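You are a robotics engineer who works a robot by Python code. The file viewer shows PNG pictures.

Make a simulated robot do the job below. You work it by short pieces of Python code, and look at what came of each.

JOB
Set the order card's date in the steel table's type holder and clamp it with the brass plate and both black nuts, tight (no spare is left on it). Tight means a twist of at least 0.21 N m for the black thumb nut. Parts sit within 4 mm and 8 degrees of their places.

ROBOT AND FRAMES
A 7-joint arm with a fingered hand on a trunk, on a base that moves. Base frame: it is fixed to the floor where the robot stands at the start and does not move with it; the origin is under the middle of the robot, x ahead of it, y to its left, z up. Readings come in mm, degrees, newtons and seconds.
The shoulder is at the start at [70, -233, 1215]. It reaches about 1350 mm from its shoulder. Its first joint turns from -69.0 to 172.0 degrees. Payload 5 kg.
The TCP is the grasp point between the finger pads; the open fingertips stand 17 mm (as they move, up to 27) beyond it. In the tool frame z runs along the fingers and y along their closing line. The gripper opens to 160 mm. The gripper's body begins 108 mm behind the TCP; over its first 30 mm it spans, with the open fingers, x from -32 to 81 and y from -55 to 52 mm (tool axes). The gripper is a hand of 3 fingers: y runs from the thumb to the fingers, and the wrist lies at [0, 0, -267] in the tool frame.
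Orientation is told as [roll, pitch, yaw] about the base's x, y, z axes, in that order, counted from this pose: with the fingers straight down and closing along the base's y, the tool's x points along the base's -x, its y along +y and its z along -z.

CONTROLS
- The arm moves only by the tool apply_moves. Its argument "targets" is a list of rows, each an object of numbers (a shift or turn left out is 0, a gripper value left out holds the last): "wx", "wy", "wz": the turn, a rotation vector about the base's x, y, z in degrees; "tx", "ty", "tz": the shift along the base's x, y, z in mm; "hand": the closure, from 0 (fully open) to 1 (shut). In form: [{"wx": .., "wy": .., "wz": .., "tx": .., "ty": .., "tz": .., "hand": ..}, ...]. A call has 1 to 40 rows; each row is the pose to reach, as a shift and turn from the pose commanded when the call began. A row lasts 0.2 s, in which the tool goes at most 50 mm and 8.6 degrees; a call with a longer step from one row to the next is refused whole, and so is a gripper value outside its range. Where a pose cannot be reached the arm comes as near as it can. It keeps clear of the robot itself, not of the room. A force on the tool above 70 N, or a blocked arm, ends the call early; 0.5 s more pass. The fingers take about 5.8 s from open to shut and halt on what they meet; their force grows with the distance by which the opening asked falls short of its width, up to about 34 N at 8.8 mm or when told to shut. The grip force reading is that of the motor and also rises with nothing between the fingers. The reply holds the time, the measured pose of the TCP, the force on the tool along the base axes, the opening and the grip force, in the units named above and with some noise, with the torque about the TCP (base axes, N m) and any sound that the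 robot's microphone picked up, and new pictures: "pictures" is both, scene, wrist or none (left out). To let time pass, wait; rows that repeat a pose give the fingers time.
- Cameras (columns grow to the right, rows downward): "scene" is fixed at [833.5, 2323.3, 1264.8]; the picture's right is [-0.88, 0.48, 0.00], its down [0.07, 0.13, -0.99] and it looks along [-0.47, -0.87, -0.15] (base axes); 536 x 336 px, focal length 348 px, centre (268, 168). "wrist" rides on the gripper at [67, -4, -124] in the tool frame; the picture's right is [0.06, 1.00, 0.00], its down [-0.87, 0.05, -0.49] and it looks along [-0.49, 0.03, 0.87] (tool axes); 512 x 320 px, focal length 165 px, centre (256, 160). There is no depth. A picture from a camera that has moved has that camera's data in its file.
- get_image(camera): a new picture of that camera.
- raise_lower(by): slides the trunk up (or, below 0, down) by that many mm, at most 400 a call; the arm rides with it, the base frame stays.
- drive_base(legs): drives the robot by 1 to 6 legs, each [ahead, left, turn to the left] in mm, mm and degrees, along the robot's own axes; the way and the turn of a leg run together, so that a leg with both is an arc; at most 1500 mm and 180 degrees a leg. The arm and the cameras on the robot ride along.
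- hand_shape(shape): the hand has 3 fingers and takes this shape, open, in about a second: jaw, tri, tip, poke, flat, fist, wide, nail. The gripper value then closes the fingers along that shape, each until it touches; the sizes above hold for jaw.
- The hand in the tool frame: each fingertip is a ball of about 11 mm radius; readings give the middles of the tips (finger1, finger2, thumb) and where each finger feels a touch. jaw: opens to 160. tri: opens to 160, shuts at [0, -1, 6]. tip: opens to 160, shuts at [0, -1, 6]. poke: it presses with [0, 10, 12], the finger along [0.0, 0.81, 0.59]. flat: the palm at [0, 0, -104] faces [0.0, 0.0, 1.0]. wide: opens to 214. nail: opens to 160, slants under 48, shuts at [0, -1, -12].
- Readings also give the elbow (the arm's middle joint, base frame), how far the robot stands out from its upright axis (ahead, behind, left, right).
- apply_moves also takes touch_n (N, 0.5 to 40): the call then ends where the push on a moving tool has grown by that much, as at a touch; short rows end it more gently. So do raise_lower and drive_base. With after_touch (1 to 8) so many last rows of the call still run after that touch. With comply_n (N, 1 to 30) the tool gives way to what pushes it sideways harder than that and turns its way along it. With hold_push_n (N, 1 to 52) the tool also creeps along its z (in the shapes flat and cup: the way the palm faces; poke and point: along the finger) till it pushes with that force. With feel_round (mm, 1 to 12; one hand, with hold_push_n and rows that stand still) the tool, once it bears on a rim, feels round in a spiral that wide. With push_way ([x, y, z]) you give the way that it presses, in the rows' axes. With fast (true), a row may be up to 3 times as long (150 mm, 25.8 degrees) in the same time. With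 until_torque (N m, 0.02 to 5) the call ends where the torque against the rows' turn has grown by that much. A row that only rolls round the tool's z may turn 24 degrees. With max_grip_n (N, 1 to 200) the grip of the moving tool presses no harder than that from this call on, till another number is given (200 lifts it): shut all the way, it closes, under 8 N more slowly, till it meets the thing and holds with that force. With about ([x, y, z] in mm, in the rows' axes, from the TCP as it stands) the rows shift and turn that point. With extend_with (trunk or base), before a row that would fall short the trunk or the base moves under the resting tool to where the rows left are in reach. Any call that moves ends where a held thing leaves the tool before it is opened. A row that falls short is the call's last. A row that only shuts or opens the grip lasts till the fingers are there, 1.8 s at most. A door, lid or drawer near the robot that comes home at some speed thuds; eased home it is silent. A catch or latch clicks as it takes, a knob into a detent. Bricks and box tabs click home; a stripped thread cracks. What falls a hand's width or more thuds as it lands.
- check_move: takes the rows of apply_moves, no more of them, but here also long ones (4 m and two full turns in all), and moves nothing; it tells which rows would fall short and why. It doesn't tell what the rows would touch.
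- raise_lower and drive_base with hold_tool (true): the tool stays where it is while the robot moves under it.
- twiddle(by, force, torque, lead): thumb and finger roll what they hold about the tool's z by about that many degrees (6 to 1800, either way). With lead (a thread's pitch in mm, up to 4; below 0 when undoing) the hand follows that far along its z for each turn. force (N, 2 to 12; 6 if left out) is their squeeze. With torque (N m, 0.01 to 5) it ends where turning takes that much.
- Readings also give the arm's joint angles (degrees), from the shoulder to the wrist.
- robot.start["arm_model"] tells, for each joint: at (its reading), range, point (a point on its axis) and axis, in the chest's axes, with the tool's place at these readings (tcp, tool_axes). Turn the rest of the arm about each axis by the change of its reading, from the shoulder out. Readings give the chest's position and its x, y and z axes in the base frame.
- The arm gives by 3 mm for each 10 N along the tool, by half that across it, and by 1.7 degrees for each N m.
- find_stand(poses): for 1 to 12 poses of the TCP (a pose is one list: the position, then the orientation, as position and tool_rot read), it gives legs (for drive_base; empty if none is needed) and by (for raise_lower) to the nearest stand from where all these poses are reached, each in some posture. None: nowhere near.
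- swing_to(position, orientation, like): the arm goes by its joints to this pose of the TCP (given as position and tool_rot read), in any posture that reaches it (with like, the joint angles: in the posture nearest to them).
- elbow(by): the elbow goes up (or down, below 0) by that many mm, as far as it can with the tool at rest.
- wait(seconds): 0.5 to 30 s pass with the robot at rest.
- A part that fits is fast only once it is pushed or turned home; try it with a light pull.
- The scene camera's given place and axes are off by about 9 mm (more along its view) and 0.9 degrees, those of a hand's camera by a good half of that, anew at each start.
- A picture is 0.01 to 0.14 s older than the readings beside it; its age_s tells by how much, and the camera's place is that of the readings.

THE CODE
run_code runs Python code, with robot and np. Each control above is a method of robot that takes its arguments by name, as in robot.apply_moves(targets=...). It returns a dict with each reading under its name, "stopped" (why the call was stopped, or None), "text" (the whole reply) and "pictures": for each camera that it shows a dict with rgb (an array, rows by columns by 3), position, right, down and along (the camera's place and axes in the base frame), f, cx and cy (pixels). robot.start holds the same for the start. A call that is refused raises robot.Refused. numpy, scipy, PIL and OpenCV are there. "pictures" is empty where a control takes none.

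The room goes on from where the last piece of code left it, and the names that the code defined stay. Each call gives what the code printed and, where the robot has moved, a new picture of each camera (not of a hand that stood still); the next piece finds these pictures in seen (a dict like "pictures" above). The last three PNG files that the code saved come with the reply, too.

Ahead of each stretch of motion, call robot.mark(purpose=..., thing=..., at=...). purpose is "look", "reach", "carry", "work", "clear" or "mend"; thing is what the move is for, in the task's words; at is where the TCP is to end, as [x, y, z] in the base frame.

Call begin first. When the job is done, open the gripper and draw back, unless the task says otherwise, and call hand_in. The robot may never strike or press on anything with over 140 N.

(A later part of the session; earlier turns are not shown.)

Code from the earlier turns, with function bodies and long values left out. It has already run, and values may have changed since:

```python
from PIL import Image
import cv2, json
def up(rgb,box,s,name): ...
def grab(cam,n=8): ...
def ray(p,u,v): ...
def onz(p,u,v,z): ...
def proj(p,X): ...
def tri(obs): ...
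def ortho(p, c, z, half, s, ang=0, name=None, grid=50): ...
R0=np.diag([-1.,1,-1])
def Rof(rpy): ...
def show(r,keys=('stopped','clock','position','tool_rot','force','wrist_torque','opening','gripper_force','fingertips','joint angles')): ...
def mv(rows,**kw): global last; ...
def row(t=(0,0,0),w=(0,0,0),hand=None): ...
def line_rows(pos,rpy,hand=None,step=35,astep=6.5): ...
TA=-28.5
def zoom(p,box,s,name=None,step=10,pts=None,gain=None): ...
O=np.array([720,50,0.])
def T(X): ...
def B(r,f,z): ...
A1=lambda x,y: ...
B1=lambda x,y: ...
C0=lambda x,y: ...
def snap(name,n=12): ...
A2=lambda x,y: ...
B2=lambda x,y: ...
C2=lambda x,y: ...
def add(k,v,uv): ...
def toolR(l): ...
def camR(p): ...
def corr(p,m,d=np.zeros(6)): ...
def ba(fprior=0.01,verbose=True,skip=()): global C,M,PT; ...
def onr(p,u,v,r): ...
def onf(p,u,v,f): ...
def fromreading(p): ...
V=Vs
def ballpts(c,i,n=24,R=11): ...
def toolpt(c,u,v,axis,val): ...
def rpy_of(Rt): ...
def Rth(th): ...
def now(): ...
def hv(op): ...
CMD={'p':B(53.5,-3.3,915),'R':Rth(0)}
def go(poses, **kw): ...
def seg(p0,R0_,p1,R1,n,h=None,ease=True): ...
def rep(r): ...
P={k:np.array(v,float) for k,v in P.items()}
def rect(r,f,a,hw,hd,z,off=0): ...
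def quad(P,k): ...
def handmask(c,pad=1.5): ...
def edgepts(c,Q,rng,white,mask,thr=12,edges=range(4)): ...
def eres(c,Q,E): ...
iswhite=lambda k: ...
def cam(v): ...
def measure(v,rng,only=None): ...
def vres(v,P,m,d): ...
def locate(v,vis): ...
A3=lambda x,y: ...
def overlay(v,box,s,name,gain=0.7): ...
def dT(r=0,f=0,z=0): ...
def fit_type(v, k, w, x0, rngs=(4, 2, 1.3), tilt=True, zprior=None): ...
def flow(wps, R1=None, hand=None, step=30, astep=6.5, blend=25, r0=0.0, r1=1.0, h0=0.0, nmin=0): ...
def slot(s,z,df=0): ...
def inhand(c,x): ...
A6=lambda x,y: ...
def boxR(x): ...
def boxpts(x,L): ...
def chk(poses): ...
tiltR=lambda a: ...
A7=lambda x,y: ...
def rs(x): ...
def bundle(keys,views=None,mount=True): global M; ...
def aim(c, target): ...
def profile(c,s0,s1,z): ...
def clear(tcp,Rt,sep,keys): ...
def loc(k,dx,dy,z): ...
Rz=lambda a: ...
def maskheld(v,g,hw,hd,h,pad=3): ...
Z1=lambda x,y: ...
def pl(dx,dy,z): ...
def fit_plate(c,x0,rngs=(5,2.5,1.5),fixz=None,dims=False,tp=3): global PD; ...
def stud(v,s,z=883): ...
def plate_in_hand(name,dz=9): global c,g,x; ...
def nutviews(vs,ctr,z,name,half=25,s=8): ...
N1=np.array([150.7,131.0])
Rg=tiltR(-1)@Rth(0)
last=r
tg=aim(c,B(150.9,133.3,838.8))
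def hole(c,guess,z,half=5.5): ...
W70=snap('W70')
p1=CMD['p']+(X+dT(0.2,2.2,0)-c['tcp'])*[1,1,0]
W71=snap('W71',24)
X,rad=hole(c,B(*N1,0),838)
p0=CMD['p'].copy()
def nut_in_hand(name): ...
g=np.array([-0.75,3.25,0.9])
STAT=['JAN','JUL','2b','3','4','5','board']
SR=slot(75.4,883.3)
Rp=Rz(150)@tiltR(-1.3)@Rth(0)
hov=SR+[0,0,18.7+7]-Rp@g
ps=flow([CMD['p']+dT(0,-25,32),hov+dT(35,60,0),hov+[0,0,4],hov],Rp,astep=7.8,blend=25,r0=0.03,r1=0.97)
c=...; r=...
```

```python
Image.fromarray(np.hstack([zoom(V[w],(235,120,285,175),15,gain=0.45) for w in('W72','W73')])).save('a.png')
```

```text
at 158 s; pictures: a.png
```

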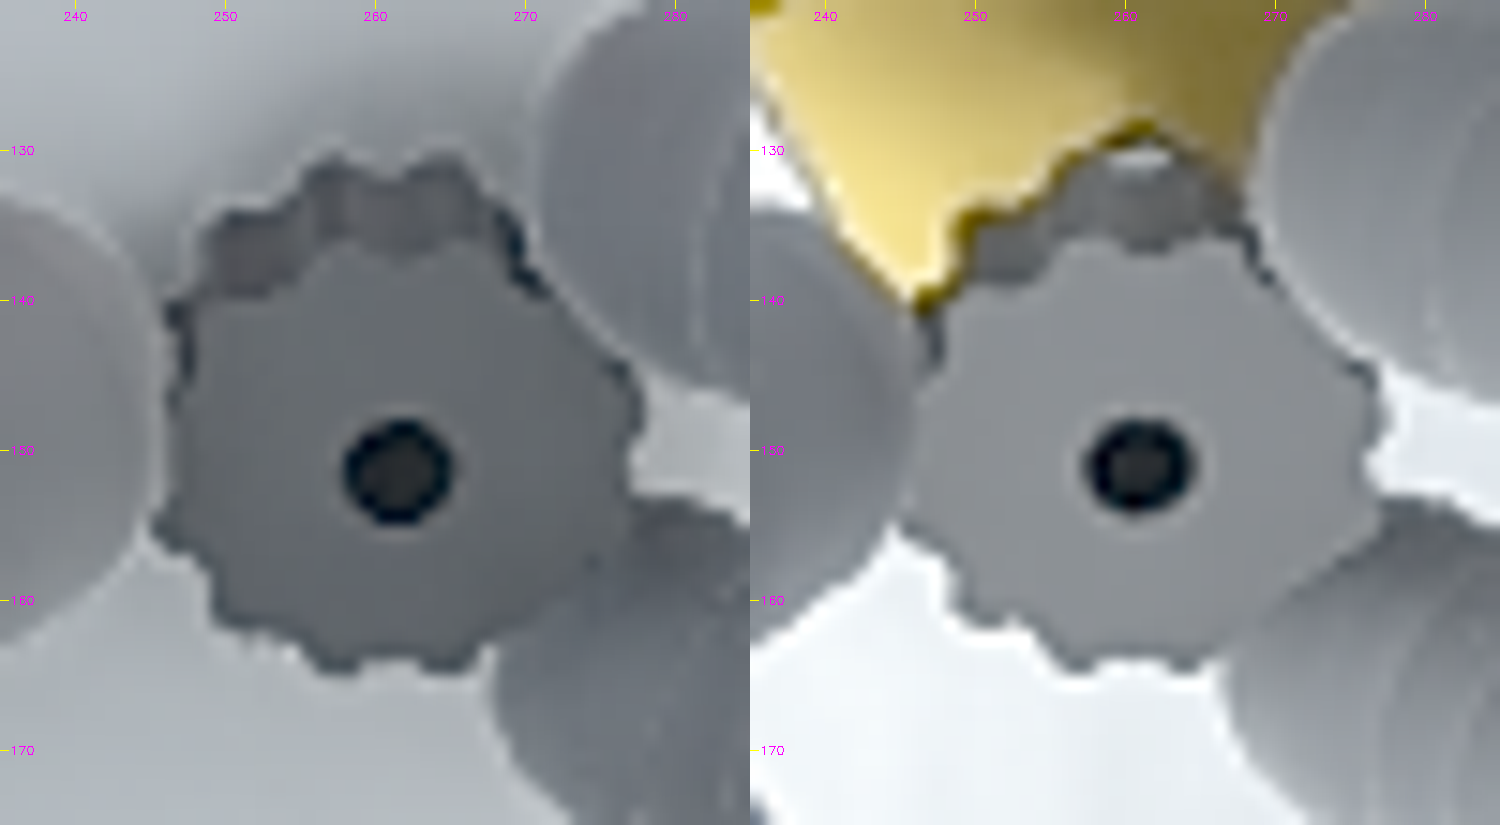

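```python
g=np.array([-0.5,2.8,0.9]); gb=g+c['Rt'].T@np.array([0,0,-18.7])
Rv=Rth(150); p1=aim(c,SR+[0,0,3]-Rv@gb)
robot.mark(purpose='carry',thing='first black nut',at=list(p1-[0,0,4]))
r=go([((CMD['p']+p1)/2,Rv,None),(p1,Rv,None)]); rep(r)
gg=nut_in_hand('W74'); c=locate('W74',STAT); e=T(SR)-T(c['tcp']+c['Rt']@gb); print('err',e)
p0=CMD['p']+dT(e[0],e[1],0)
r=go([(p0+[0,0,z],Rv,None) for z in(-1,-2.2,-3.4,-4.6,-5.8,-7,-8.2)],touch_n=2); rep(r)
gg=nut_in_hand('W75'); c=locate('W75',STAT); e=T(SR)-T(c['tcp']+c['Rt']@gb); print('err',e)
Image.fromarray(np.hstack([zoom(V[w],(235,120,285,175),15,gain=0.45) for w in('W74','W75')])).save('a.png')
```

```text
stopped: None t 158.8 | cmd [ 71.59 -82.77 905.  ] read [ 71.62 -82.87 907.4 ] cam [ 72.1  -84.36 906.14] | rot [0.1, -0.2, -148.4] [   0.1    -0.3  -148.41] [   0.     0.  -148.5]
force: [0.5, -0.3, -0.6]
wrist_torque: [0.01, 0.01, -0.03]
opening: 17.9
gripper_force: 4.5
shape: tip
fingertips: [[14.8, 18.2, 6.1], [-15.0, 18.6, 6.2], [-0.1, -19.7, 5.1]]
touch: [[8.1, 13.0, 6.3], [-9.9, 12.7, 5.9], [1.1, -10.5, 5.3]]
joint angles: [122.4, 13.3, -123.0, 119.3, -54.2, 16.2, -109.7]
tips [array([ 68.38, -61.21, 900.  ]), array([ 94.41, -75.72, 900.05]), array([  62.39, -101.49,  901.01])]
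nut in hand [-0.66  2.76  0.9 ] 3.1401531219482424
W74 tcp [ 71.74 -83.96 906.92] rpy [   0.1    -0.27 -148.38] d [ 0.51  0.13  0.78  0.02 -0.03  0.03] n 419 med 0.25
err [-0.29 -0.16 -4.03]
stopped: None t 160.6 | cmd [ 71.3  -82.93 896.8 ] read [ 70.42 -83.18 897.8 ] cam [ 70.12 -81.9  897.96] | rot [0.1, -0.2, -148.4] [   0.16   -0.23 -148.41] [   0.     0.  -148.5]
force: [0.7, 0.3, -0.4]
wrist_torque: [-0.02, -0.01, -0.01]
opening: 17.9
gripper_force: 3.8
shape: tip
fingertips: [[14.8, 18.2, 6.1], [-15.0, 18.6, 6.2], [-0.1, -19.7, 5.1]]
touch: [[7.9, 12.3, 6.2], [-9.8, 11.8, 5.6], [0.8, -10.0, 4.8]]
joint angles: [121.7, 13.1, -123.3, 119.1, -54.1, 15.5, -109.8]
tips [array([ 66.39, -58.74, 891.85]), array([ 92.42, -73.25, 891.87]), array([ 60.41, -99.02, 892.81])]
nut in hand [-0.66  2.72  0.9 ] 3.1626829147338866
W75 tcp [ 71.23 -83.35 897.85] rpy [   0.13   -0.27 -148.4 ] d [-1.8  -0.28 -0.12 -0.    0.04  0.01] n 392 med 0.25
err [ 0.21 -0.79  5.04]
at 161 s; pictures: scene, wrist, a.png
```

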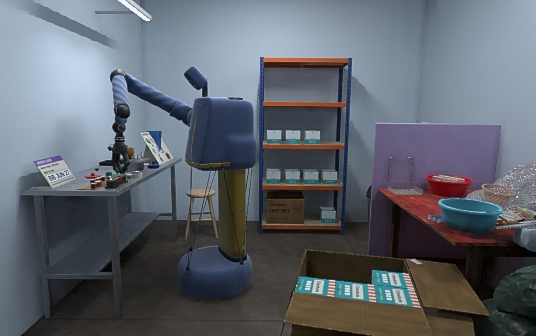

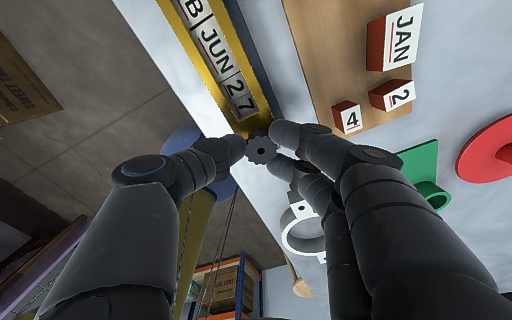

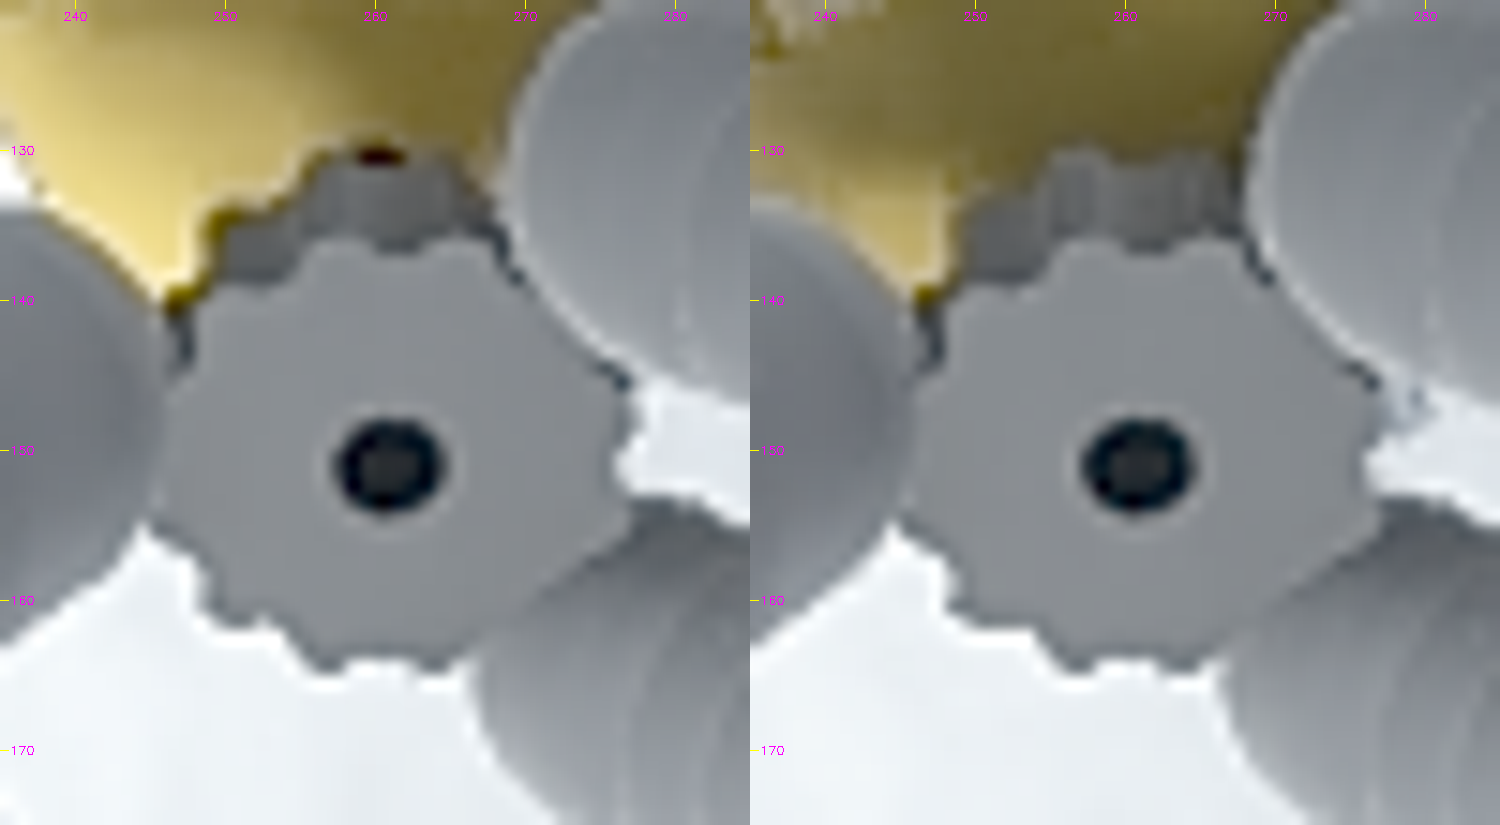

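```python
p0=CMD['p']+dT(0.2,-0.6,0)
r=go([(p0+[0,0,-1.2*i],Rv,None) for i in range(1,9)],touch_n=2); rep(r)
gg=nut_in_hand('W76'); c=locate('W76',STAT); e=T(SR)-T(c['tcp']+c['Rt']@gb); print('err',e)
Image.fromarray(np.hstack([zoom(V[w],(235,120,285,175),15,gain=0.45) for w in('W75','W76')])).save('a.png')
```

```text
stopped: stopped in row 6: the force on the tool changed by as much as was asked; the commanded pose now lies on the row's line, as far along as the tool got t 162.4 | cmd [ 71.26 -84.09 892.7 ] read [ 71.26 -84.09 892.7 ] cam [ 71.03 -83.32 891.98] | rot [0.1, -0.2, -148.4] [   0.19   -0.15 -148.35] [   0.     0.  -148.5]
force: [1.9, 2.1, -0.2]
wrist_torque: [0.01, -0.03, 0.05]
opening: 17.1
gripper_force: 5.2
shape: tip
fingertips: [[15.2, 17.7, 6.6], [-15.0, 18.6, 6.2], [-0.1, -19.7, 5.1]]
touch: [[7.9, 12.6, 6.5], [-9.7, 12.2, 5.3], [0.4, -9.7, 4.5]]
joint angles: [121.6, 12.8, -123.8, 119.2, -53.5, 15.0, -109.7]
stopped in row 6: the force on the tool changed by as much as was asked; the commanded pose now lies on the row's line, as far along as the tool got
tips [array([ 66.69, -60.39, 885.4 ]), array([ 93.33, -74.65, 885.88]), array([  61.33, -100.45,  886.81])]
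nut in hand [0.05 2.34 0.9 ] 3.29722900390625
W76 tcp [ 71.41 -84.05 891.84] rpy [   0.13   -0.21 -148.38] d [-0.82  0.01 -0.14  0.02  0.09 -0.03] n 394 med 0.24
err [ 0.05 -0.09 11.05]
at 162 s; pictures: scene, wrist, a.png
```

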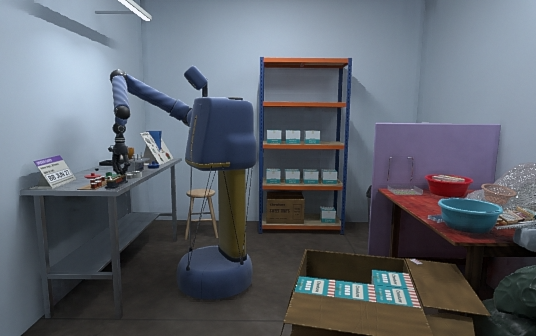

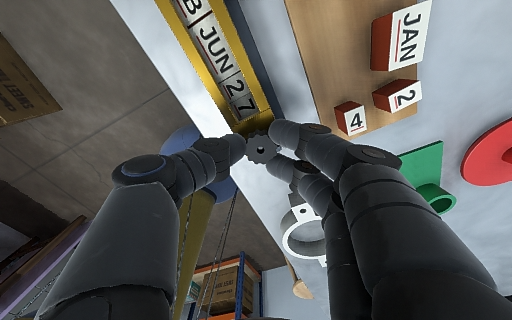

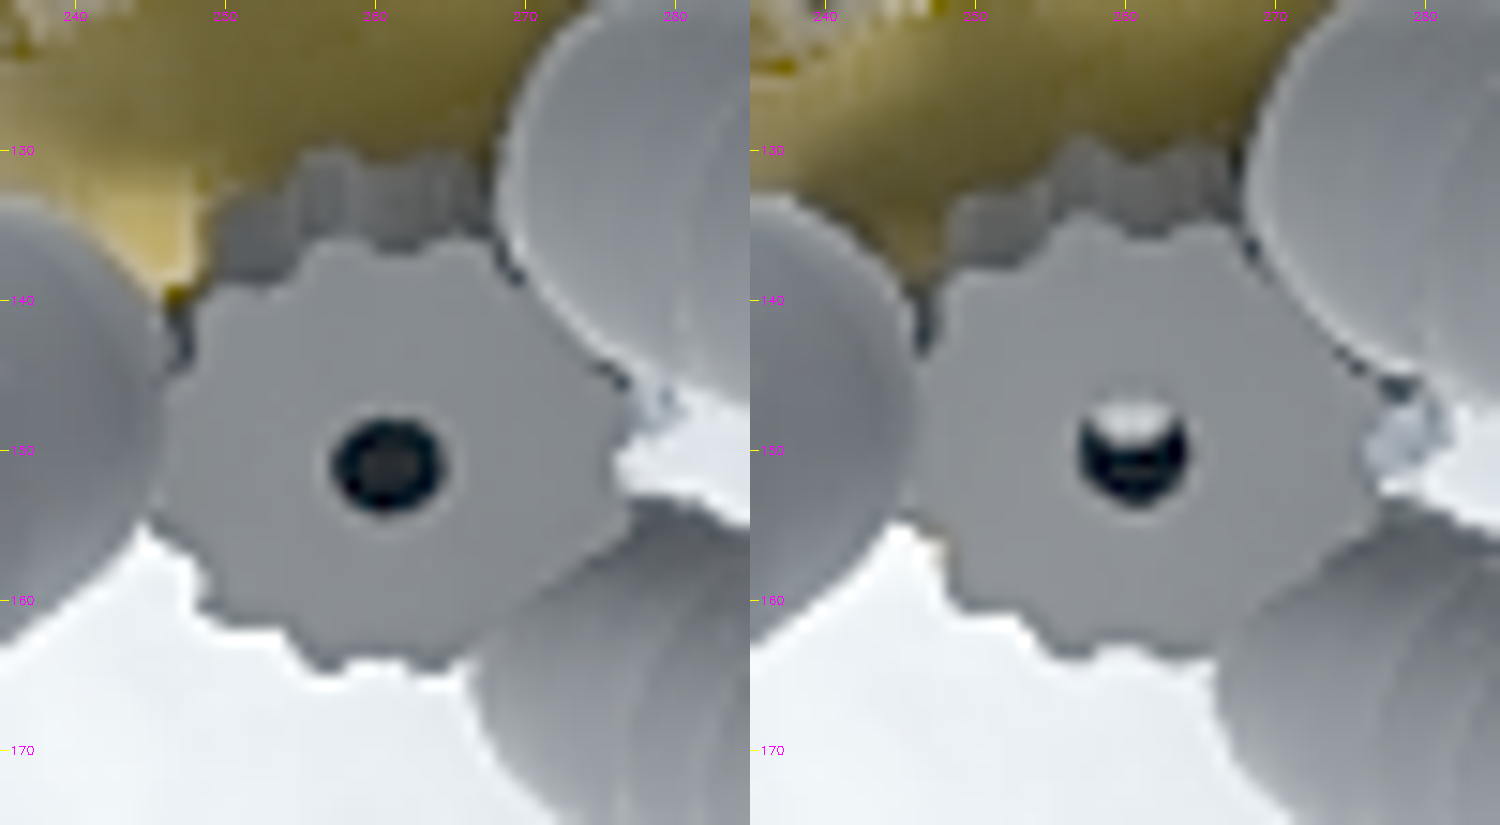

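```python
def turn(deg,off,dz=0,shift=(0,0,0),per=21,pre=(),post=(),**kw):
    n=int(np.ceil(abs(deg)/per))+(1 if abs(deg)>60 else 0); v=np.ones(n)
    if abs(deg)>60: v[0]=v[-1]=0.5
    s=np.cumsum(v)/v.sum(); ab=CMD['R']@np.array([off[0],off[1],0]); sh=np.array(shift,float)
    rows=[row(sh,hand=h) for h in pre]+[row(sh+[0,0,dz*k],(0,0,deg*k)) for k in s]+[row(sh+[0,0,dz],(0,0,deg),h) for h in post]
    R_old=CMD['R']; r=mv(rows,about=[float(a) for a in ab],**kw)
    yaw=r['tool_rot'][2] if r['stopped'] else rpy_of(R_old)[2]+deg
    CMD['R']=Rof([0,0,yaw]).as_matrix()@R0; CMD['p']=np.array(r['position'])
    return r
robot.mark(purpose='work',thing='first black nut',at=list(CMD['p']-[0,0,1]))
r=turn(-268,(-0.3,2.6),shift=dT(-0.5,0.1,0),hold_push_n=1.5,until_torque=0.12); rep(r)
gg=nut_in_hand('W77'); c=locate('W77',STAT); print('stud in hand',c['Rt'].T@(SR-c['tcp']))
Image.fromarray(np.hstack([zoom(V[w],(235,120,285,175),15,gain=0.45) for w in('W76','W77')])).save('a.png')
```

```text
stopped: None t 166.7 | cmd [ 74.33 -83.67 892.7 ] read [ 74.33 -83.67 892.7 ] cam [ 75.44 -85.28 890.69] | rot [-0.2, 0.1, -56.6] [ -0.15   0.16 -56.55] [  0.    0.  -56.5]
force: [0.7, -0.5, 0.6]
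wrist_torque: [0.0, -0.02, 0.04]
opening: 16.3
gripper_force: 4.7
shape: tip
fingertips: [[14.3, 17.8, 5.5], [-15.0, 18.6, 6.2], [-0.1, -19.7, 5.1]]
touch: [[6.9, 13.0, 5.7], [-10.0, 11.8, 5.5], [0.9, -9.3, 4.7]]
joint angles: [102.3, 20.5, -100.0, 117.9, -79.8, 7.6, 153.6]
tips [array([ 53.01, -89.55, 885.18]), array([ 66.08, -63.32, 884.4 ]), array([ 92.87, -94.48, 885.64])]
nut in hand [-0.14  2.68  0.9 ] 3.2866973876953125
W77 tcp [ 74.9  -84.42 891.39] rpy [ -0.35   0.11 -56.4 ] d [ 1.02  0.06  0.7  -0.16  0.14  0.16] n 358 med 0.27
stud in hand [-1.04  2.6   8.07]
at 167 s; pictures: scene, wrist, a.png
```

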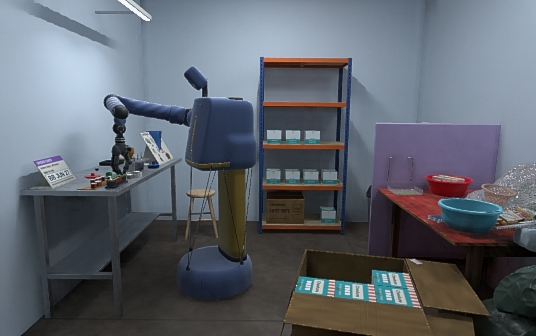

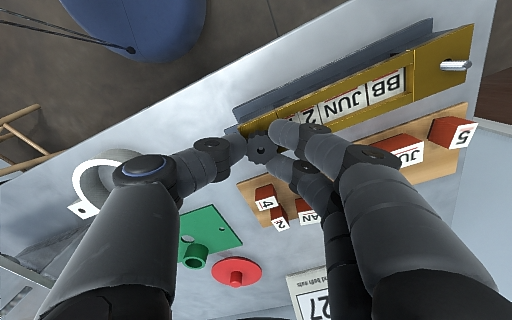

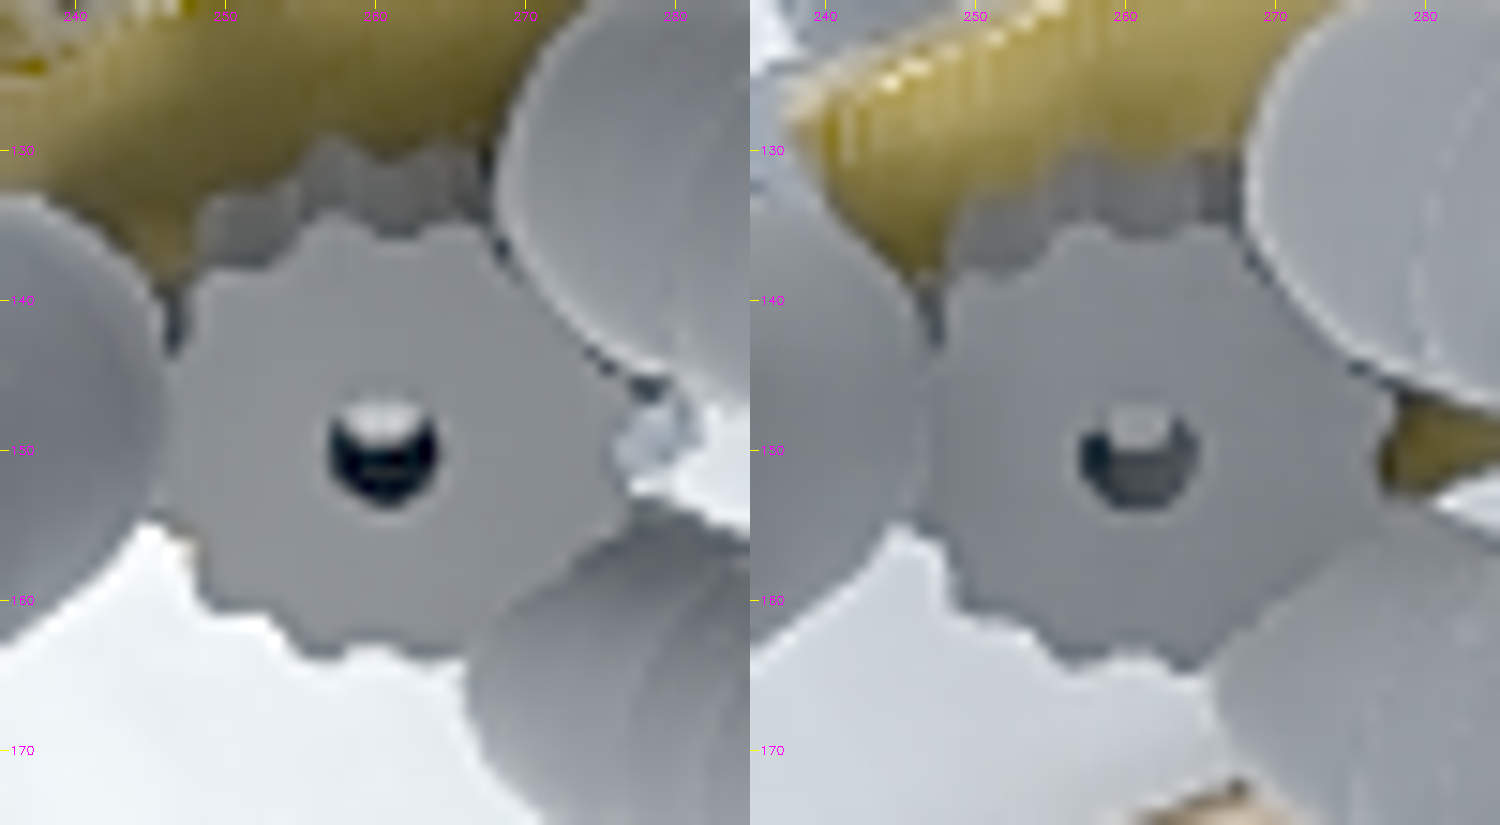

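```python
OFF=(-0.3,2.6)
def recentre(name,S,ztop):
    global c
    w=snap(name,24); c=locate(name,STAT); X,rad=hole(c,S,ztop); gg=c['Rt'].T@(S-c['tcp']); print('stud in hand',gg,'hole',T(X)-T(S),rad)
    return (S-(c['tcp']+c['Rt']@[OFF[0],OFF[1],0]))*[1,1,0]
robot.mark(purpose='work',thing='first black nut',at=list(CMD['p']-[0,0,2]))
r=turn(280,OFF,dz=-0.8,per=23,pre=[hv(30)]); rep(r)
e=recentre('W78',SR,890.5); print(T(O+e))
zoom(V['W78'],(235,120,285,175),15,'a.png',gain=0.45)
r=go([(CMD['p']+e*0.8,CMD['R'],None),(CMD['p']+e*0.8,CMD['R'],hv(6))],max_grip_n=8); rep(r)
r=turn(-280,OFF,dz=-0.8,per=23,until_torque=0.1); rep(r)
e=recentre('W79',SR,889.8)
Image.fromarray(np.hstack([zoom(V[w],(235,120,285,175),15,gain=0.45) for w in('W78','W79')])).save('a.png')
```

```text
stopped: None t 171.1 | cmd [ 72.21 -83.12 889.7 ] read [ 72.21 -83.12 889.7 ] cam [ 72.2  -82.85 889.56] | rot [0.0, -0.1, -136.1] [   0.01   -0.15 -136.16] [   0.     0.  -136.5]
force: [-0.3, 0.3, 1.1]
wrist_torque: [0.0, 0.01, -0.03]
opening: 29.3
gripper_force: 0.0
shape: tip
fingertips: [[15.0, 26.2, 6.9], [-14.6, 25.7, 6.7], [0.7, -26.4, 5.5]]
joint angles: [122.2, 12.3, -125.2, 119.3, -51.9, 15.0, -121.6]
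tips [array([ 65.88, -53.33, 882.63]), array([ 93.93, -62.79, 882.91]), array([  63.54, -107.79,  884.06])]
W78 tcp [ 72.45 -83.45 888.88] rpy [  -0.05   -0.18 -136.18] d [-0.65  0.07 -0.68  0.03  0.07 -0.02] n 332 med 0.30
stud in hand [-0.28  1.29  5.58] hole [-0.5   0.62  7.2 ] 3.2075462341308594
[-0.4  -1.25  0.  ]
stopped: None t 172.3 | cmd [ 71.89 -84.12 889.7 ] read [ 71.05 -85.8  889.1 ] cam [ 71.18 -85.05 889.33] | rot [0.1, -0.1, -136.3] [   0.09   -0.12 -136.32] [   0.     0.  -136.5]
force: [0.4, -1.0, 0.1]
wrist_torque: [-0.02, -0.02, -0.04]
opening: 15.6
gripper_force: 8.0
shape: tip
fingertips: [[14.9, 18.9, 6.3], [-15.4, 19.2, 6.3], [0.3, -18.6, 4.5]]
touch: [[10.2, 11.7, 7.3], [-8.7, 13.9, 6.1], [-1.0, -9.2, 4.3]]
joint angles: [122.2, 12.2, -125.1, 119.4, -51.9, 14.9, -121.3]
tips [array([ 62.8 , -62.5 , 883.03]), array([ 91.73, -71.48, 883.09]), array([  65.21, -102.67,  884.8 ])]
stopped: None t 175.6 | cmd [ 75.71 -83.27 888.6 ] read [ 75.71 -83.27 888.6 ] cam [ 75.47 -83.91 888.8 ] | rot [0.0, -0.3, -56.6] [  0.07  -0.27 -56.78] [  0.    0.  -56.5]
force: [1.0, -3.6, -0.4]
wrist_torque: [-0.01, -0.01, 0.03]
opening: 15.2
gripper_force: 7.7
shape: tip
fingertips: [[15.5, 17.6, 6.8], [-15.4, 19.2, 6.3], [0.3, -18.6, 4.5]]
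touch: [[9.4, 11.7, 7.5], [-8.8, 12.5, 6.2], [0.1, -10.0, 5.4]]
joint angles: [109.5, 18.6, -108.9, 118.7, -70.8, 9.9, 155.5]
tips [array([ 52.64, -89.19, 881.95]), array([ 65.87, -61.22, 882.6 ]), array([ 91.72, -92.97, 884.28])]
W79 tcp [ 75.54 -84.25 888.74] rpy [ -0.06  -0.23 -56.73] d [-0.32  0.11 -0.06 -0.04  0.13  0.06] n 354 med 0.28
stud in hand [-0.54  3.05  5.44] hole [-0.02 -0.55  6.5 ] 3.310616302490234
at 176 s; pictures: scene, wrist, a.png
```

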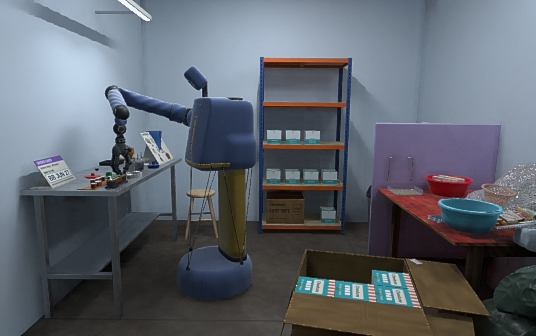

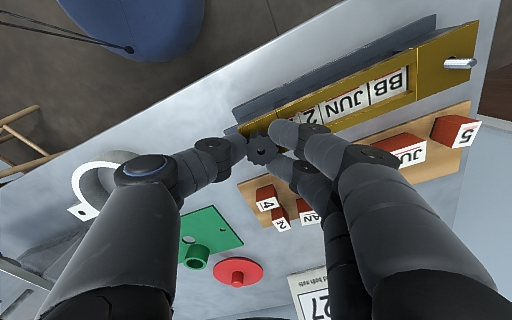

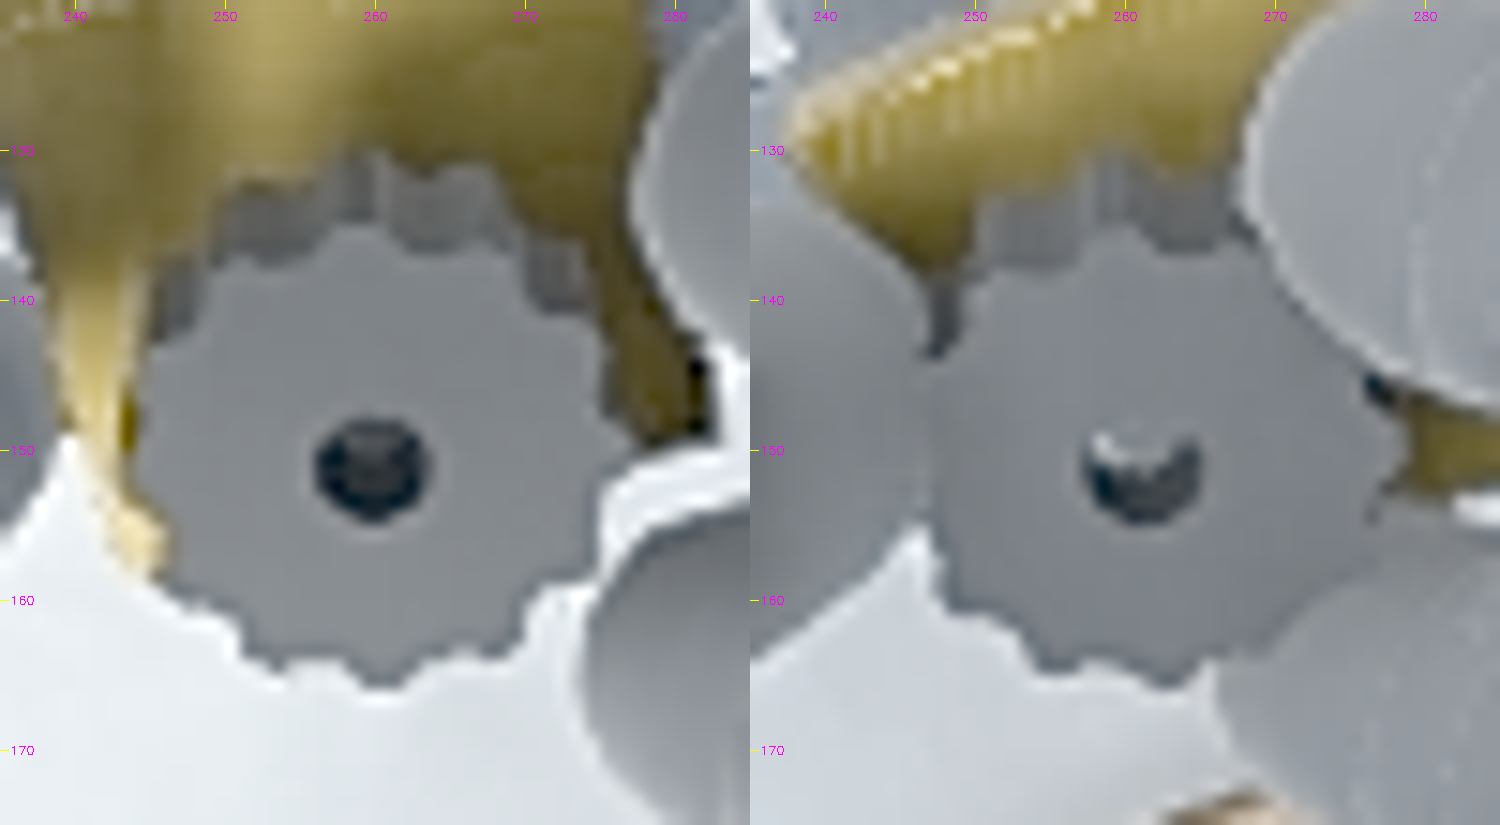

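```python
nS=80
def stroke(S,zt_,tq=0.1,back=280):
    global nS
    back=(223.5-rpy_of(CMD['R'])[2])%360
    r=turn(back,OFF,dz=0,per=23,pre=[hv(30)])
    e=recentre('W%d'%nS,S,zt_); nS+=1
    p=CMD['p']+e*0.7+[0,0,0.7*(max(888.9,zt_-0.8)-c['tcp'][2])]
    r=go([(p,CMD['R'],hv(6))],max_grip_n=8); print('grip',r['gripper_force'],r.get('touch'))
    r=turn(-280,OFF,dz=0,per=23,until_torque=tq); rep(r)
    e=recentre('W%d'%nS,S,zt_-0.75); nS+=1
    return r
for zt_ in(889.8,889.0):
    r=stroke(SR,zt_)
    if r['stopped']: break
Image.fromarray(np.hstack([zoom(V['W%d'%i],(235,120,285,175),15,gain=0.45) for i in(nS-2,nS-1)])).save('a.png')
```

```text
W80 tcp [ 72.31 -86.21 888.81] rpy [   0.06   -0.1  -136.02] d [ 0.43 -0.14  0.26 -0.03  0.04 -0.02] n 343 med 0.30
stud in hand [0.4  3.96 5.51] hole [-0.58  0.55  6.5 ] 3.1909626007080076
grip 5.6 [[9.8, 12.1, 5.9], [-7.8, 14.5, 6.7], [-1.8, -11.9, 3.5]]
stopped: None t 185.0 | cmd [ 74.85 -83.16 889.7 ] read [ 74.85 -83.16 889.7 ] cam [ 76.29 -83.54 889.45] | rot [0.0, 0.2, -56.3] [  0.08   0.12 -56.38] [  0.    0.  -56.5]
force: [0.8, -2.5, -1.1]
wrist_torque: [-0.02, 0.03, 0.03]
opening: 17.6
gripper_force: 5.9
shape: tip
fingertips: [[15.0, 16.9, 5.6], [-14.9, 19.1, 5.8], [-0.7, -21.0, 3.7]]
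touch: [[8.8, 11.0, 5.7], [-8.9, 12.4, 5.6], [-0.5, -9.6, 3.7]]
joint angles: [109.0, 19.0, -108.3, 118.6, -71.1, 9.9, 154.7]
tips [array([ 54.32, -88.9 , 883.91]), array([ 66.36, -61.44, 883.65]), array([ 95.17, -92.74, 885.72])]
W81 tcp [ 75.1  -84.02 889.38] rpy [ -0.07   0.2  -56.31] d [ 0.14  1.28 -0.08 -0.02  0.17  0.07] n 360 med 0.27
stud in hand [-0.61  2.55  6.07] hole [-0.14 -0.64  5.75] 3.318311309814453
W82 tcp [ 71.38 -85.12 888.27] rpy [  -0.06   -0.35 -136.25] d [-0.35  0.5   0.33  0.05  0.11 -0.09] n 342 med 0.30
stud in hand [-0.78  3.21  4.97] hole [-0.86  0.5   5.7 ] 3.243362808227539
grip 7.8 [[10.5, 11.0, 5.8], [-7.9, 13.4, 6.4], [-1.3, -10.8, 4.5]]
stopped: None t 194.8 | cmd [ 75.82 -83.89 887.4 ] read [ 75.82 -83.89 887.4 ] cam [ 75.24 -83.35 888.94] | rot [0.1, 0.0, -56.1] [  0.17  -0.03 -56.25] [  0.    0.  -56.5]
force: [-1.3, -1.0, 0.2]
wrist_torque: [-0.01, 0.07, 0.03]
opening: 17.1
gripper_force: 8.2
shape: tip
fingertips: [[14.5, 18.6, 5.8], [-14.7, 19.1, 6.0], [0.8, -20.1, 4.8]]
touch: [[10.0, 11.8, 6.2], [-8.0, 12.7, 5.2], [-0.9, -9.7, 4.8]]
joint angles: [109.0, 18.9, -108.5, 118.7, -71.0, 9.7, 154.7]
tips [array([ 52.01, -87.51, 883.19]), array([ 65.17, -61.43, 883.  ]), array([ 92.64, -93.41, 884.07])]
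W83 tcp [ 75.52 -83.91 888.41] rpy [  0.05   0.02 -56.21] d [-0.62  0.03 -0.53 -0.03  0.14  0.05] n 364 med 0.29
stud in hand [-0.3   2.86  5.11] hole [-0.07 -0.52  4.95] 3.2453006744384765
at 195 s; pictures: scene, wrist, a.png
```

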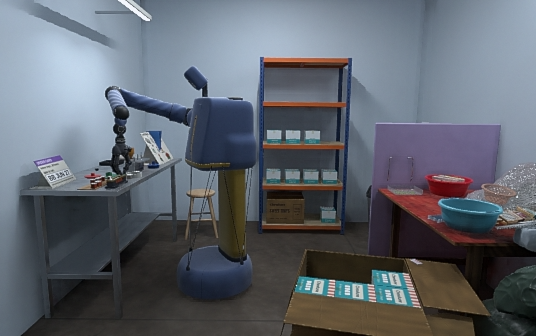

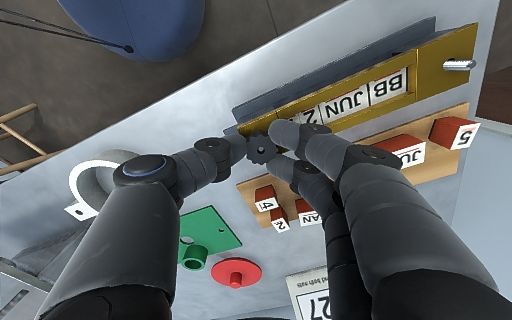

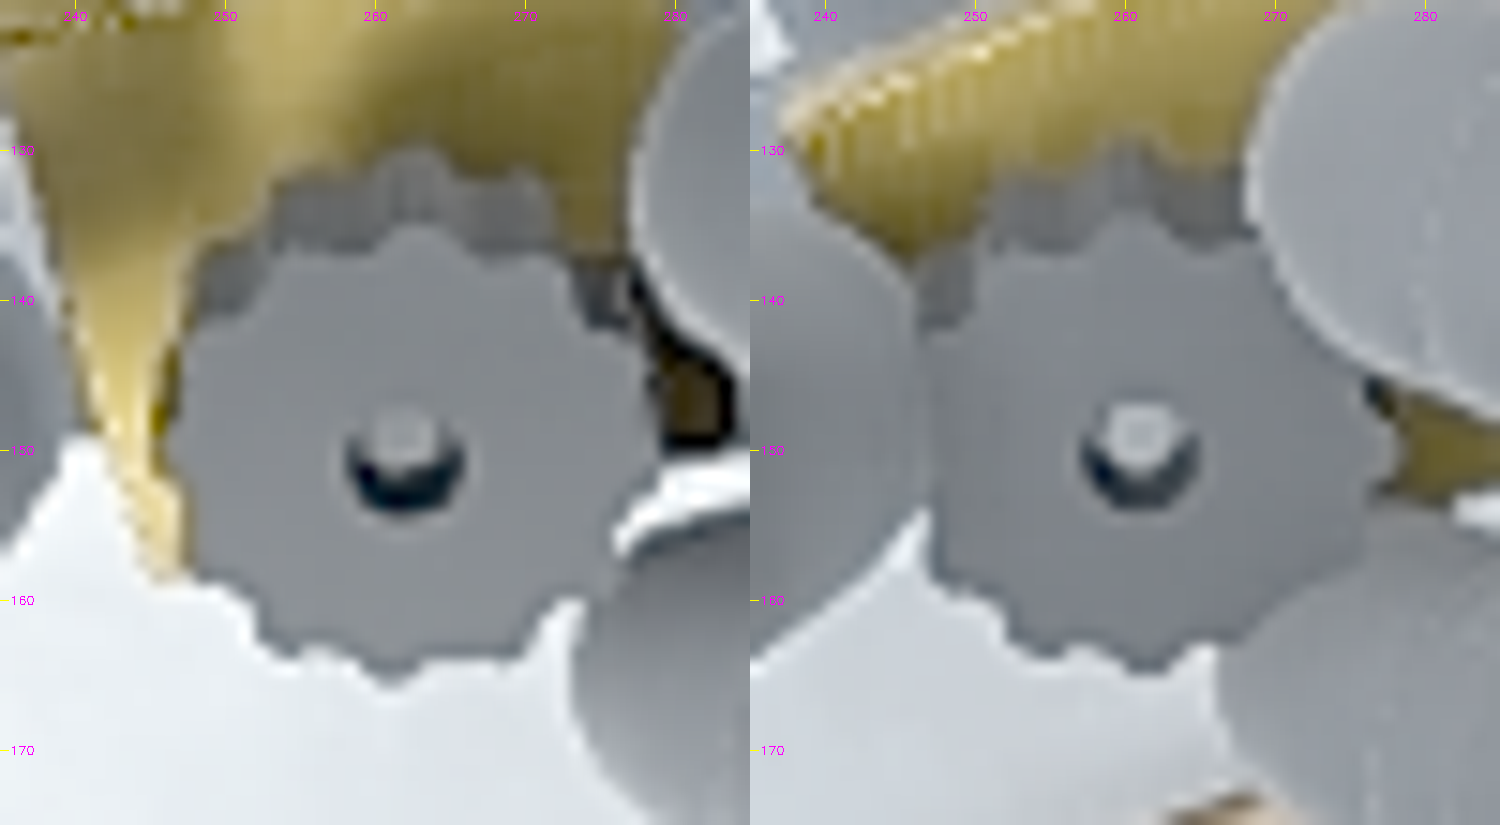

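```python
import inspect
print(CMD, T(CMD['p']), rpy_of(CMD['R']))
print(last['text'])
```

```text
{'p': array([610.1,  23.4, 887.4]), 'R': array([[-0.55,  0.83,  0.  ],
       [ 0.83,  0.55,  0.  ],
       [ 0.  ,  0.  , -1.  ]])} [ 75.82 -83.89 887.4 ] [  0.    0.  -56.5]
clock: 194.8
position: [610.1, 23.4, 887.4]
tool_rot: [0.1, 0.0, -56.1]
force: [-1.3, -1.0, 0.2]
wrist_torque: [-0.01, 0.07, 0.03]
opening: 17.1
gripper_force: 8.2
shape: tip
fingertips: [[14.5, 18.6, 5.8], [-14.7, 19.1, 6.0], [0.8, -20.1, 4.8]]
touch: [[10.0, 11.8, 6.2], [-8.0, 12.7, 5.2], [-0.9, -9.7, 4.8]]
joint angles: [109.0, 18.9, -108.5, 118.7, -71.0, 9.7, 154.7]
elbow: [586.8, -379.1, 1380.7]
joints allow a turn about the tool's z of: [20.0, -330.0]
trunk travel left (down, up): [-606.0, 334.0]
robot x, y, heading: [-2.0, 1.8, -0.1]
stands out: [685.0, 280.0, 280.0, 467.0]
chest position: [5.7, -2.5, 1216.4]
chest axes: [[1.0, 0.0001, -0.0046], [-0.0001, 1.0, 0.0023], [0.0046, -0.0023, 1.0]]
at 195 s; pictures: none, as the robot has not moved
```

```python
robot.mark(purpose="work",thing="black nut",at=[float(SR[0]),float(SR[1]),888.5])
r=stroke(SR,888.2)
nutviews(['W%d'%(nS-3),'W%d'%(nS-2),'W%d'%(nS-1)],SR,887.5,'a.png',half=22,s=10)
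```

```text
W84 tcp [ 72.73 -83.22 888.82] rpy [   0.02   -0.22 -136.33] d [-0.82  0.71 -1.09 -0.01  0.15 -0.04] n 326 med 0.30
stud in hand [-0.07  0.98  5.52] hole [-0.71  0.61  4.9 ] 3.3858917236328123
grip 6.1 [[9.9, 13.4, 6.8], [-8.2, 14.7, 6.1], [-2.9, -9.6, 5.0]]
stopped: None t 203.2 | cmd [ 74.88 -82.8  889.1 ] read [ 74.88 -82.8  889.1 ] cam [ 73.63 -83.3  888.52] | rot [0.0, -0.1, -56.4] [  0.01  -0.12 -56.47] [  0.    0.  -56.5]
force: [0.4, -4.4, 0.1]
wrist_torque: [-0.01, 0.03, 0.0]
opening: 17.5
gripper_force: 7.9
shape: tip
fingertips: [[15.5, 17.9, 5.4], [-14.8, 17.8, 6.4], [0.4, -19.7, 4.8]]
touch: [[8.5, 12.1, 5.8], [-8.9, 13.4, 5.3], [-1.1, -9.8, 4.6]]
joint angles: [109.0, 18.7, -108.4, 118.5, -71.3, 9.9, 154.9]
tips [array([ 50.56, -88.58, 883.1 ]), array([ 64.86, -61.87, 882.16]), array([ 90.85, -92.88, 883.72])]
W85 tcp [ 75.02 -84.16 888.92] rpy [ -0.23  -0.19 -56.24] d [-1.42 -0.81  0.4  -0.2   0.16  0.23] n 354 med 0.28
stud in hand [-0.73  2.56  5.61] hole [-0.55 -0.84  4.15] 3.407669448852539
at 203 s; pictures: scene, wrist, a.png
```

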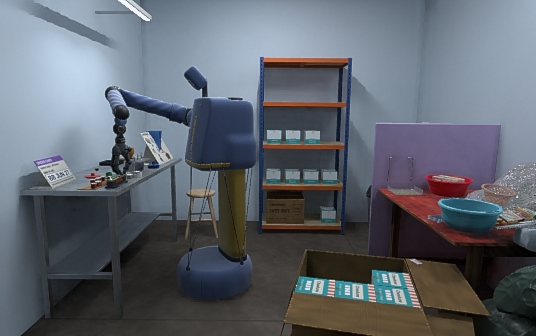

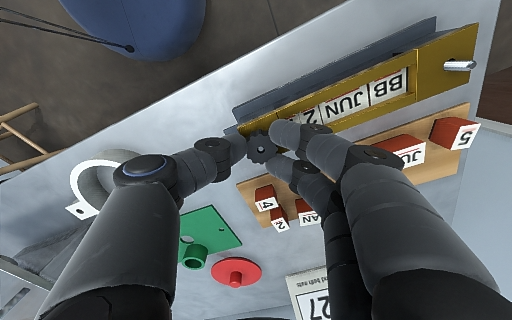

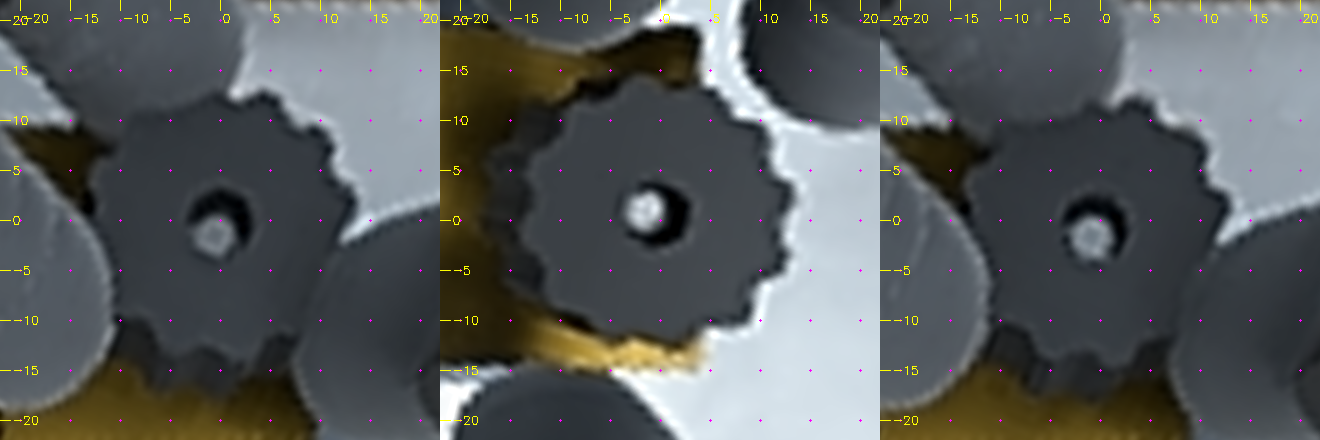

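```python
r=stroke(SR,887.5)
nutviews(['W%d'%(nS-3),'W%d'%(nS-2),'W%d'%(nS-1)],SR,887,'a.png',half=22,s=10)
```

```text
W86 tcp [ 71.8  -85.15 888.74] rpy [   0.25   -0.2  -136.02] d [-1.6  -0.63 -0.33  0.03  0.14  0.04] n 339 med 0.31
stud in hand [-0.39  3.08  5.46] hole [-0.92  0.52  4.2 ] 3.334868621826172
grip 8.0 [[11.2, 11.9, 5.8], [-8.3, 14.0, 6.7], [-1.7, -11.1, 5.0]]
stopped: stopped in row 12: the torque grew by the amount asked; the commanded pose is now the measured one t 212.3 | cmd [ 75.9  -82.37 890.9 ] read [ 75.9  -82.37 890.9 ] cam [ 76.49 -82.54 890.69] | rot [0.4, 0.0, -9.1] [ 0.41 -0.06 -9.13] [ 0.   0.  -9.1]
force: [1.8, -1.2, 0.8]
wrist_torque: [0.03, -0.02, 0.06]
opening: 17.3
gripper_force: 7.8
shape: tip
fingertips: [[15.2, 16.7, 5.9], [-15.4, 19.7, 6.3], [0.4, -19.6, 4.8]]
touch: [[7.8, 12.4, 5.5], [-10.2, 12.8, 6.1], [1.8, -10.6, 4.5]]
joint angles: [111.3, 18.6, -111.2, 119.0, -67.9, 10.6, 108.0]
stopped in row 12: the torque grew by the amount asked; the commanded pose is now the measured one
tips [array([  65.73, -102.43,  884.89]), array([ 52.75, -74.56, 884.54]), array([ 95.08, -76.43, 885.75])]
W87 tcp [ 76.7  -82.47 890.48] rpy [ 0.41  0.02 -9.14] d [-0.03 -0.23 -0.21  0.01  0.08 -0.01] n 154 med 0.26
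stud in hand [-1.33  3.27  7.2 ] hole [ 0.36 -0.22  3.45] 3.4614948272705077
at 212 s; pictures: scene, wrist, a.png
```

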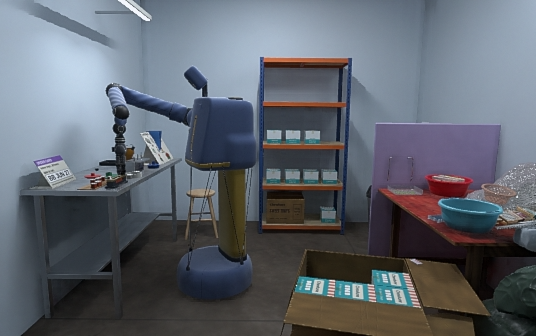

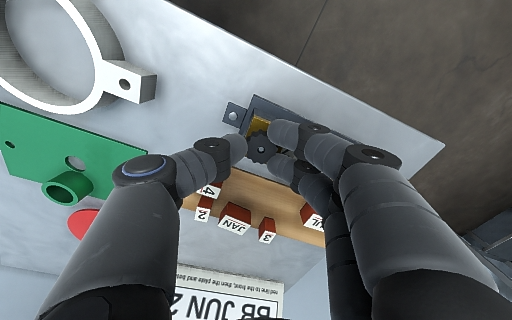

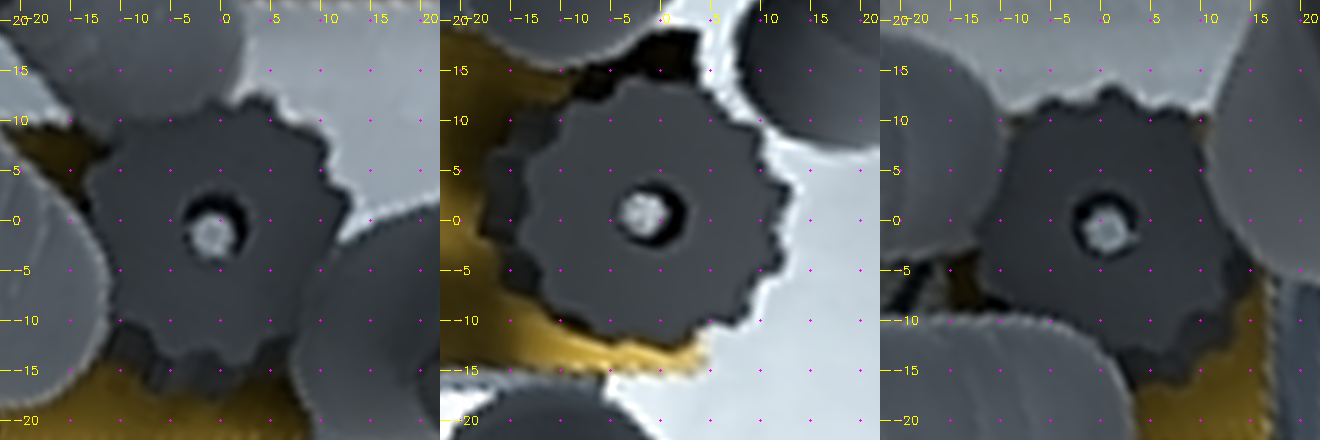

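```python
robot.mark(purpose="work",thing="black nut",at=[float(SR[0]),float(SR[1]),888.8])
e=(SR-(c['tcp']+c['Rt']@[OFF[0],OFF[1],0]))*[1,1,0]
p0=CMD['p'].copy(); p=p0+e*0.7; p[2]=889.0
r=go([(p0,CMD['R'],hv(24)),(p,CMD['R'],hv(24)),(p,CMD['R'],hv(6))],max_grip_n=24); rep(r)
e=recentre('W%d'%nS,SR,886.8); nS+=1
nutviews(['W%d'%(nS-2),'W%d'%(nS-1)],SR,887,'a.png',half=22,s=10)
```

```text
stopped: None t 214.3 | cmd [ 75.18 -81.85 889.  ] read [ 75.15 -81.41 887.5 ] cam [ 75.18 -80.76 887.86] | rot [0.3, 0.0, -9.0] [ 0.45  0.05 -8.97] [ 0.   0.  -9.1]
force: [-0.1, -3.7, -0.5]
wrist_torque: [0.0, 0.02, 0.1]
opening: 16.9
gripper_force: 24.0
shape: tip
fingertips: [[15.2, 16.7, 5.9], [-15.1, 17.6, 6.0], [-0.6, -19.1, 4.6]]
touch: [[8.8, 12.1, 5.9], [-11.4, 10.8, 6.0], [1.2, -11.3, 3.6]]
joint angles: [111.1, 18.5, -111.3, 118.7, -67.8, 10.5, 107.7]
tips [array([  64.48, -100.69,  882.11]), array([ 53.5 , -72.44, 881.99]), array([ 92.95, -73.83, 883.11])]
W88 tcp [ 75.78 -81.41 887.4 ] rpy [ 0.37  0.07 -9.  ] d [-0.86 -0.21 -0.46 -0.08  0.03 -0.03] n 151 med 0.22
stud in hand [-0.04  2.77  4.12] hole [0.49 0.12 3.5 ] 3.3636035919189453
at 214 s; pictures: scene, wrist, a.png
```

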